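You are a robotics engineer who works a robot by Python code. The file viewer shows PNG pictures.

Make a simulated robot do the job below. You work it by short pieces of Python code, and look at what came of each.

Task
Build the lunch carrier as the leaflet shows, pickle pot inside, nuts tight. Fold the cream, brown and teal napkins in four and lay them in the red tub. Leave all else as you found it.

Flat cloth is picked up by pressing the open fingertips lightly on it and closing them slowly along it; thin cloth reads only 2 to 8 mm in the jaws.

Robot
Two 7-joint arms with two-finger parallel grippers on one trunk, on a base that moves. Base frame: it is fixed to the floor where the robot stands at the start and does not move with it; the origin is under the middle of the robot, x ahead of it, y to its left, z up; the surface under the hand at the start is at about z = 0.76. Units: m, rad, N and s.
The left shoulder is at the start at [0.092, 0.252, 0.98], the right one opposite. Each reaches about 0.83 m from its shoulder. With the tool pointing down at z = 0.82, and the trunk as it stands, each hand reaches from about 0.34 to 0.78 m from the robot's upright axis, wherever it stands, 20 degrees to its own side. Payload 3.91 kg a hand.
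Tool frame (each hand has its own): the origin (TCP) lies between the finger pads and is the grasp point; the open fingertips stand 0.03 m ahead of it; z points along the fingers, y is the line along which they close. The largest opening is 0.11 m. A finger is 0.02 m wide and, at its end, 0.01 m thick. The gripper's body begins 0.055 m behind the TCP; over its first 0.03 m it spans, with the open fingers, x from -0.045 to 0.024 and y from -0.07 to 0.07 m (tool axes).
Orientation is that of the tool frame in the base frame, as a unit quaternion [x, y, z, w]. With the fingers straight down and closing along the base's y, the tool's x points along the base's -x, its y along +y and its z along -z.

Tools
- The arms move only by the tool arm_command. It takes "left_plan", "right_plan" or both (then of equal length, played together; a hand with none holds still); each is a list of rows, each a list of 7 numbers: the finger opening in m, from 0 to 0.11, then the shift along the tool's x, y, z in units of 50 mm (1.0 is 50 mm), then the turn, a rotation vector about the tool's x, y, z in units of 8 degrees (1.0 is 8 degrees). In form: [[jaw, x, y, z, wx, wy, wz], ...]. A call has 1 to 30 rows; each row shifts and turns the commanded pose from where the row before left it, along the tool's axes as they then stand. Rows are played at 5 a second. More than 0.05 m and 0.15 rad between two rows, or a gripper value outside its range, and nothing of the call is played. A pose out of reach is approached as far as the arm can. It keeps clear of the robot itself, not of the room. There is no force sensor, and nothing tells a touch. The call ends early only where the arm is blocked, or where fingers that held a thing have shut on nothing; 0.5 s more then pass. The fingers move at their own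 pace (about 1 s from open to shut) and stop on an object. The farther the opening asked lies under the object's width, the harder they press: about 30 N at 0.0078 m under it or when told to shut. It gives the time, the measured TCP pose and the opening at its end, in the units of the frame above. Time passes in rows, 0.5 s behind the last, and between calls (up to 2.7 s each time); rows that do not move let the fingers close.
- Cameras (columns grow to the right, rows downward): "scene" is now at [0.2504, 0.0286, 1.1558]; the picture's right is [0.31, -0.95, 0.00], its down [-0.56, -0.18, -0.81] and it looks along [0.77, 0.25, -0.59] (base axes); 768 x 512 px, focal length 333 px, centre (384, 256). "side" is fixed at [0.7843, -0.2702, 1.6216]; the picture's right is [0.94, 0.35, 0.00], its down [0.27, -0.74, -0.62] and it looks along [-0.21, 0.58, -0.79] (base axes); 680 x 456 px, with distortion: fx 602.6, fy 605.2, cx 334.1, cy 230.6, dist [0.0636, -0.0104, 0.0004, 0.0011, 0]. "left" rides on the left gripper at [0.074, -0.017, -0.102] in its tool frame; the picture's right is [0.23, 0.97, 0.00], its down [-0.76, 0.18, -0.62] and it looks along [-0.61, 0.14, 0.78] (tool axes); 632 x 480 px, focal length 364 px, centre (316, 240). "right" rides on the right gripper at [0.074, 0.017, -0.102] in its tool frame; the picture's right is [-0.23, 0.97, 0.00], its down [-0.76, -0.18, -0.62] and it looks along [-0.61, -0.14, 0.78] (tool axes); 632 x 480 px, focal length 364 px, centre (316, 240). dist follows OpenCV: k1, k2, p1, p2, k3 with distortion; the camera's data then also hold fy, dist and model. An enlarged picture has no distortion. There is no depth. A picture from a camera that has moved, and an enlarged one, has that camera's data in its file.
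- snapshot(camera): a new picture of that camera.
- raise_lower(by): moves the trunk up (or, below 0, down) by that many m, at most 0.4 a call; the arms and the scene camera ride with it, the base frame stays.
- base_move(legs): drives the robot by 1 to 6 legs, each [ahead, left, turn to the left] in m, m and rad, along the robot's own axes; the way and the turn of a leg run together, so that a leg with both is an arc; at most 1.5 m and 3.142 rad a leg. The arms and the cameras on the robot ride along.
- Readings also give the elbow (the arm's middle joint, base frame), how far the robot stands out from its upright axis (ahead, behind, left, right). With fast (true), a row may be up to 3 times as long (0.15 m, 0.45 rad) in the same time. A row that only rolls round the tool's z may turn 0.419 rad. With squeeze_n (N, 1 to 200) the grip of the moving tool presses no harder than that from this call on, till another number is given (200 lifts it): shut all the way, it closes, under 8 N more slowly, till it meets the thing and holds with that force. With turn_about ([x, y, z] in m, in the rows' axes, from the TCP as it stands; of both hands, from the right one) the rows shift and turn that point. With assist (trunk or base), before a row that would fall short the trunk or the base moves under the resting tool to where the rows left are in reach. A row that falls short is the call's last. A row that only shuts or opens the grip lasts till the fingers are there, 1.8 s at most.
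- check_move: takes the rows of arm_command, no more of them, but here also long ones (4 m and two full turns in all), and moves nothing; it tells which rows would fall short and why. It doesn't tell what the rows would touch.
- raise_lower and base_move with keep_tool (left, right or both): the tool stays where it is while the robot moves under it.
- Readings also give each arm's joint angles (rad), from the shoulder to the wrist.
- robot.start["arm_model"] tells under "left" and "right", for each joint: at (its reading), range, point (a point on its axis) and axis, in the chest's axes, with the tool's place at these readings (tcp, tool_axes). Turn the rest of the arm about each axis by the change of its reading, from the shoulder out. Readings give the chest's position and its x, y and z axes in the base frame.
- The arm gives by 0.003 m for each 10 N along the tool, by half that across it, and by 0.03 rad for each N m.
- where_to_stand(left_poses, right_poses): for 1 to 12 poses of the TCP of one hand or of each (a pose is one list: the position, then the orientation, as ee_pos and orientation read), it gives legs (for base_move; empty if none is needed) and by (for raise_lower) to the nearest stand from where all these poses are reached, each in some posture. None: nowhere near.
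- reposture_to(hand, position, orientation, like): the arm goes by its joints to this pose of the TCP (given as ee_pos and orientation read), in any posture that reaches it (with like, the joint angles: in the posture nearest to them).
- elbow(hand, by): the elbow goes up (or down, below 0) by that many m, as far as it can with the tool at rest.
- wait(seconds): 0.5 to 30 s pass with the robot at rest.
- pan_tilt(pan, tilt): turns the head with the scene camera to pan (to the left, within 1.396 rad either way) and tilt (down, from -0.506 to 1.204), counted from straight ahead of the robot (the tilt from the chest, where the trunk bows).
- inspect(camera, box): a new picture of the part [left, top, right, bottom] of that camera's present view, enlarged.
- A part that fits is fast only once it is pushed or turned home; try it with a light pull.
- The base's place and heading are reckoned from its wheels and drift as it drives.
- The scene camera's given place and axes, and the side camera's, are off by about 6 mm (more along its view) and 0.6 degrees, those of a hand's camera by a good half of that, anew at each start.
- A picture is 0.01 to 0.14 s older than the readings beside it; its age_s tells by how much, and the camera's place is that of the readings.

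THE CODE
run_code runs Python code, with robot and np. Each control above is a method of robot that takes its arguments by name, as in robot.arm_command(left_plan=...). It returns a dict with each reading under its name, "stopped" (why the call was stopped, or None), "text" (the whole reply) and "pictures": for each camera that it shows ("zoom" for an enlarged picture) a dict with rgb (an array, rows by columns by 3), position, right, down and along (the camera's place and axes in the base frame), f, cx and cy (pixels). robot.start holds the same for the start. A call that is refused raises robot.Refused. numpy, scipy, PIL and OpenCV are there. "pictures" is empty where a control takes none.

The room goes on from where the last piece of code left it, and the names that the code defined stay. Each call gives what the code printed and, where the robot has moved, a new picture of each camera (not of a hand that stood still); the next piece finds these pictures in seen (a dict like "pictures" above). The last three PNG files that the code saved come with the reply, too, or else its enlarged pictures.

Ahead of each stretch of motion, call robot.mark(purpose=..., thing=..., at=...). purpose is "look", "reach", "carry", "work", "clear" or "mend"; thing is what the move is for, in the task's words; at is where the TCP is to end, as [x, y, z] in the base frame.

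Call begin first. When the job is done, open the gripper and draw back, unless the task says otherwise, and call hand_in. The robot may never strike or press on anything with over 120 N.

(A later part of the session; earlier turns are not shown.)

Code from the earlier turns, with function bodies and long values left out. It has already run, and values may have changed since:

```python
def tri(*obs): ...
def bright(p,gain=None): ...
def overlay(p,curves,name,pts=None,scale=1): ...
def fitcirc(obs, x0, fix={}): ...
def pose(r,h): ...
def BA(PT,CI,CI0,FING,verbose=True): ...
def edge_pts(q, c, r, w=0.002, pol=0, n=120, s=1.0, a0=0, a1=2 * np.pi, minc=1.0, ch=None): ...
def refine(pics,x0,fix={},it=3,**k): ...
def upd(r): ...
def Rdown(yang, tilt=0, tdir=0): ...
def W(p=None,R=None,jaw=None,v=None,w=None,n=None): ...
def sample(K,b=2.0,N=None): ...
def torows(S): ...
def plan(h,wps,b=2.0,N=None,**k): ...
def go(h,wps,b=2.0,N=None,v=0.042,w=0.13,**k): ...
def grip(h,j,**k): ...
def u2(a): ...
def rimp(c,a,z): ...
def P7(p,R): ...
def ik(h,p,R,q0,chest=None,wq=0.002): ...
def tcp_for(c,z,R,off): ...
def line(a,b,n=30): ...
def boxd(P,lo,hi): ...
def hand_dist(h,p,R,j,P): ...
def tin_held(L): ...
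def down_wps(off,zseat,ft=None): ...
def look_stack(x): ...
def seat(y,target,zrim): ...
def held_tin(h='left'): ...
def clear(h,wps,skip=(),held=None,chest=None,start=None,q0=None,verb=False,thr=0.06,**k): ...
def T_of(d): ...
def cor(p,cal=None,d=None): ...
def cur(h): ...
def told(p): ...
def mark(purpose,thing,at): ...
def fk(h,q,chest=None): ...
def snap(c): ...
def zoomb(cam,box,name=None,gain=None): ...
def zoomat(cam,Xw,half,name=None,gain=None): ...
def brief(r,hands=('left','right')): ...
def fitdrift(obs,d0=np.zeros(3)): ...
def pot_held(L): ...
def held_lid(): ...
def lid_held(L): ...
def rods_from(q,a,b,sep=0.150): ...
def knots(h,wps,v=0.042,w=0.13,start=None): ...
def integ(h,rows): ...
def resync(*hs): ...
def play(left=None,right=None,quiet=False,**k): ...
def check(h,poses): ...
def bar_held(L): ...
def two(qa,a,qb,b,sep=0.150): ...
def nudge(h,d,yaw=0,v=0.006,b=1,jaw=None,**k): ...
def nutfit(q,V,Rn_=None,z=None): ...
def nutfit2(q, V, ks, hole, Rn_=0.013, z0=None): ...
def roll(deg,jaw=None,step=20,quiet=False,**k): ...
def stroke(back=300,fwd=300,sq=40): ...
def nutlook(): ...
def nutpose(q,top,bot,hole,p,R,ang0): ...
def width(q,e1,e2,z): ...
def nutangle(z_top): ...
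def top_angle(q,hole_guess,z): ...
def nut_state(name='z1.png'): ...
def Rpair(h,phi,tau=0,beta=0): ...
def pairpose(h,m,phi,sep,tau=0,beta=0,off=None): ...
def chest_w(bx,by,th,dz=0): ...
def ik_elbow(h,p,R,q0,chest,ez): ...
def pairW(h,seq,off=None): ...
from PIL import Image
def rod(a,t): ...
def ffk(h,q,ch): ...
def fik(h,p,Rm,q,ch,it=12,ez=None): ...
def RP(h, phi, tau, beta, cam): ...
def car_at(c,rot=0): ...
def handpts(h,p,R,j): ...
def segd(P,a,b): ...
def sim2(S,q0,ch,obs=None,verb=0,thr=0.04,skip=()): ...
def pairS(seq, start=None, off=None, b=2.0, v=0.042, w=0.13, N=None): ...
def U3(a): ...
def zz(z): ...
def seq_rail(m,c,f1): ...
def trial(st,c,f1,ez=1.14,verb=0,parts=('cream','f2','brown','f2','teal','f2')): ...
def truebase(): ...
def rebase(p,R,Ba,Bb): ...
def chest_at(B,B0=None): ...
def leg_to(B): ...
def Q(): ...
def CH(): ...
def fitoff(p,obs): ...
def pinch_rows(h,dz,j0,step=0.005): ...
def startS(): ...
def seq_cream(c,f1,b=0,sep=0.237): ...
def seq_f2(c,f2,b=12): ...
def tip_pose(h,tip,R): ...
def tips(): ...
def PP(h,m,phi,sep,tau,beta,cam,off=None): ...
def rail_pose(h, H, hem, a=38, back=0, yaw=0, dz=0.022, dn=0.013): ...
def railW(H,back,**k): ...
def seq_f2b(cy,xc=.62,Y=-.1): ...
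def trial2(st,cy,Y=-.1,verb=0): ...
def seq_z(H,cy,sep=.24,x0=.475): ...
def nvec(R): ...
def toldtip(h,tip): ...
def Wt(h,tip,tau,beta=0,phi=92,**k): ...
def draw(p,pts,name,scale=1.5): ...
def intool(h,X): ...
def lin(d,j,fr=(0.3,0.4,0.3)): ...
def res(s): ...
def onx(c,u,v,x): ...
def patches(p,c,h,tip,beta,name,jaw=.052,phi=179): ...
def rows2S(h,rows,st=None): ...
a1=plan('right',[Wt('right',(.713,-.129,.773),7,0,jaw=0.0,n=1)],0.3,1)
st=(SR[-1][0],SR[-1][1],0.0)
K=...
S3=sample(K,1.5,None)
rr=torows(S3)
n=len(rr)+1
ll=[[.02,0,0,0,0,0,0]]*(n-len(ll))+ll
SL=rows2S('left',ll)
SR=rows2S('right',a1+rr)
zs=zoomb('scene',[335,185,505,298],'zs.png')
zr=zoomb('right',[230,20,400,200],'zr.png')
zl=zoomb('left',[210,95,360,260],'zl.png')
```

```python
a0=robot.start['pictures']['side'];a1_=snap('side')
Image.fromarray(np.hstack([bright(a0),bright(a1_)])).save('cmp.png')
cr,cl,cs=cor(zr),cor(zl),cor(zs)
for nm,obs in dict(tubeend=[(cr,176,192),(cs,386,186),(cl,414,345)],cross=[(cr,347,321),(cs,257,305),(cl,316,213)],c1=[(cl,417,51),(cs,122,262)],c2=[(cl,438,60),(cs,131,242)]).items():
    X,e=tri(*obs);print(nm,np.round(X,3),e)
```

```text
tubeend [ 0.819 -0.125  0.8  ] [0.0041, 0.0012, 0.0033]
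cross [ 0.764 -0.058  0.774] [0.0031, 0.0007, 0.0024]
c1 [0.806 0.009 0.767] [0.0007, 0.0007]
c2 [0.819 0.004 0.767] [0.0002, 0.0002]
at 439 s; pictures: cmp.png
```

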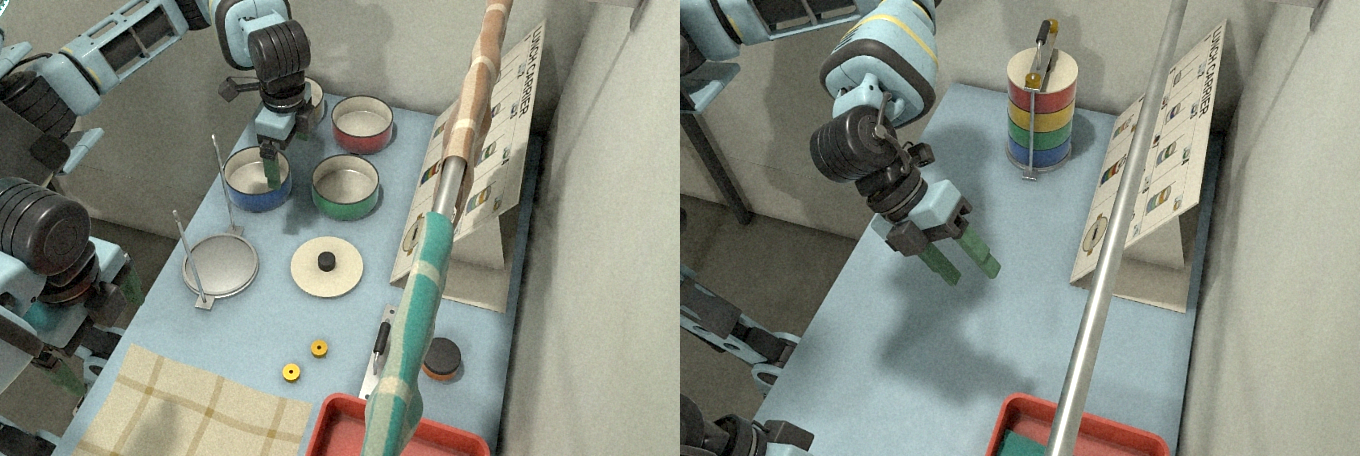

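Request:
hand_in()

```text
Handed in.
```

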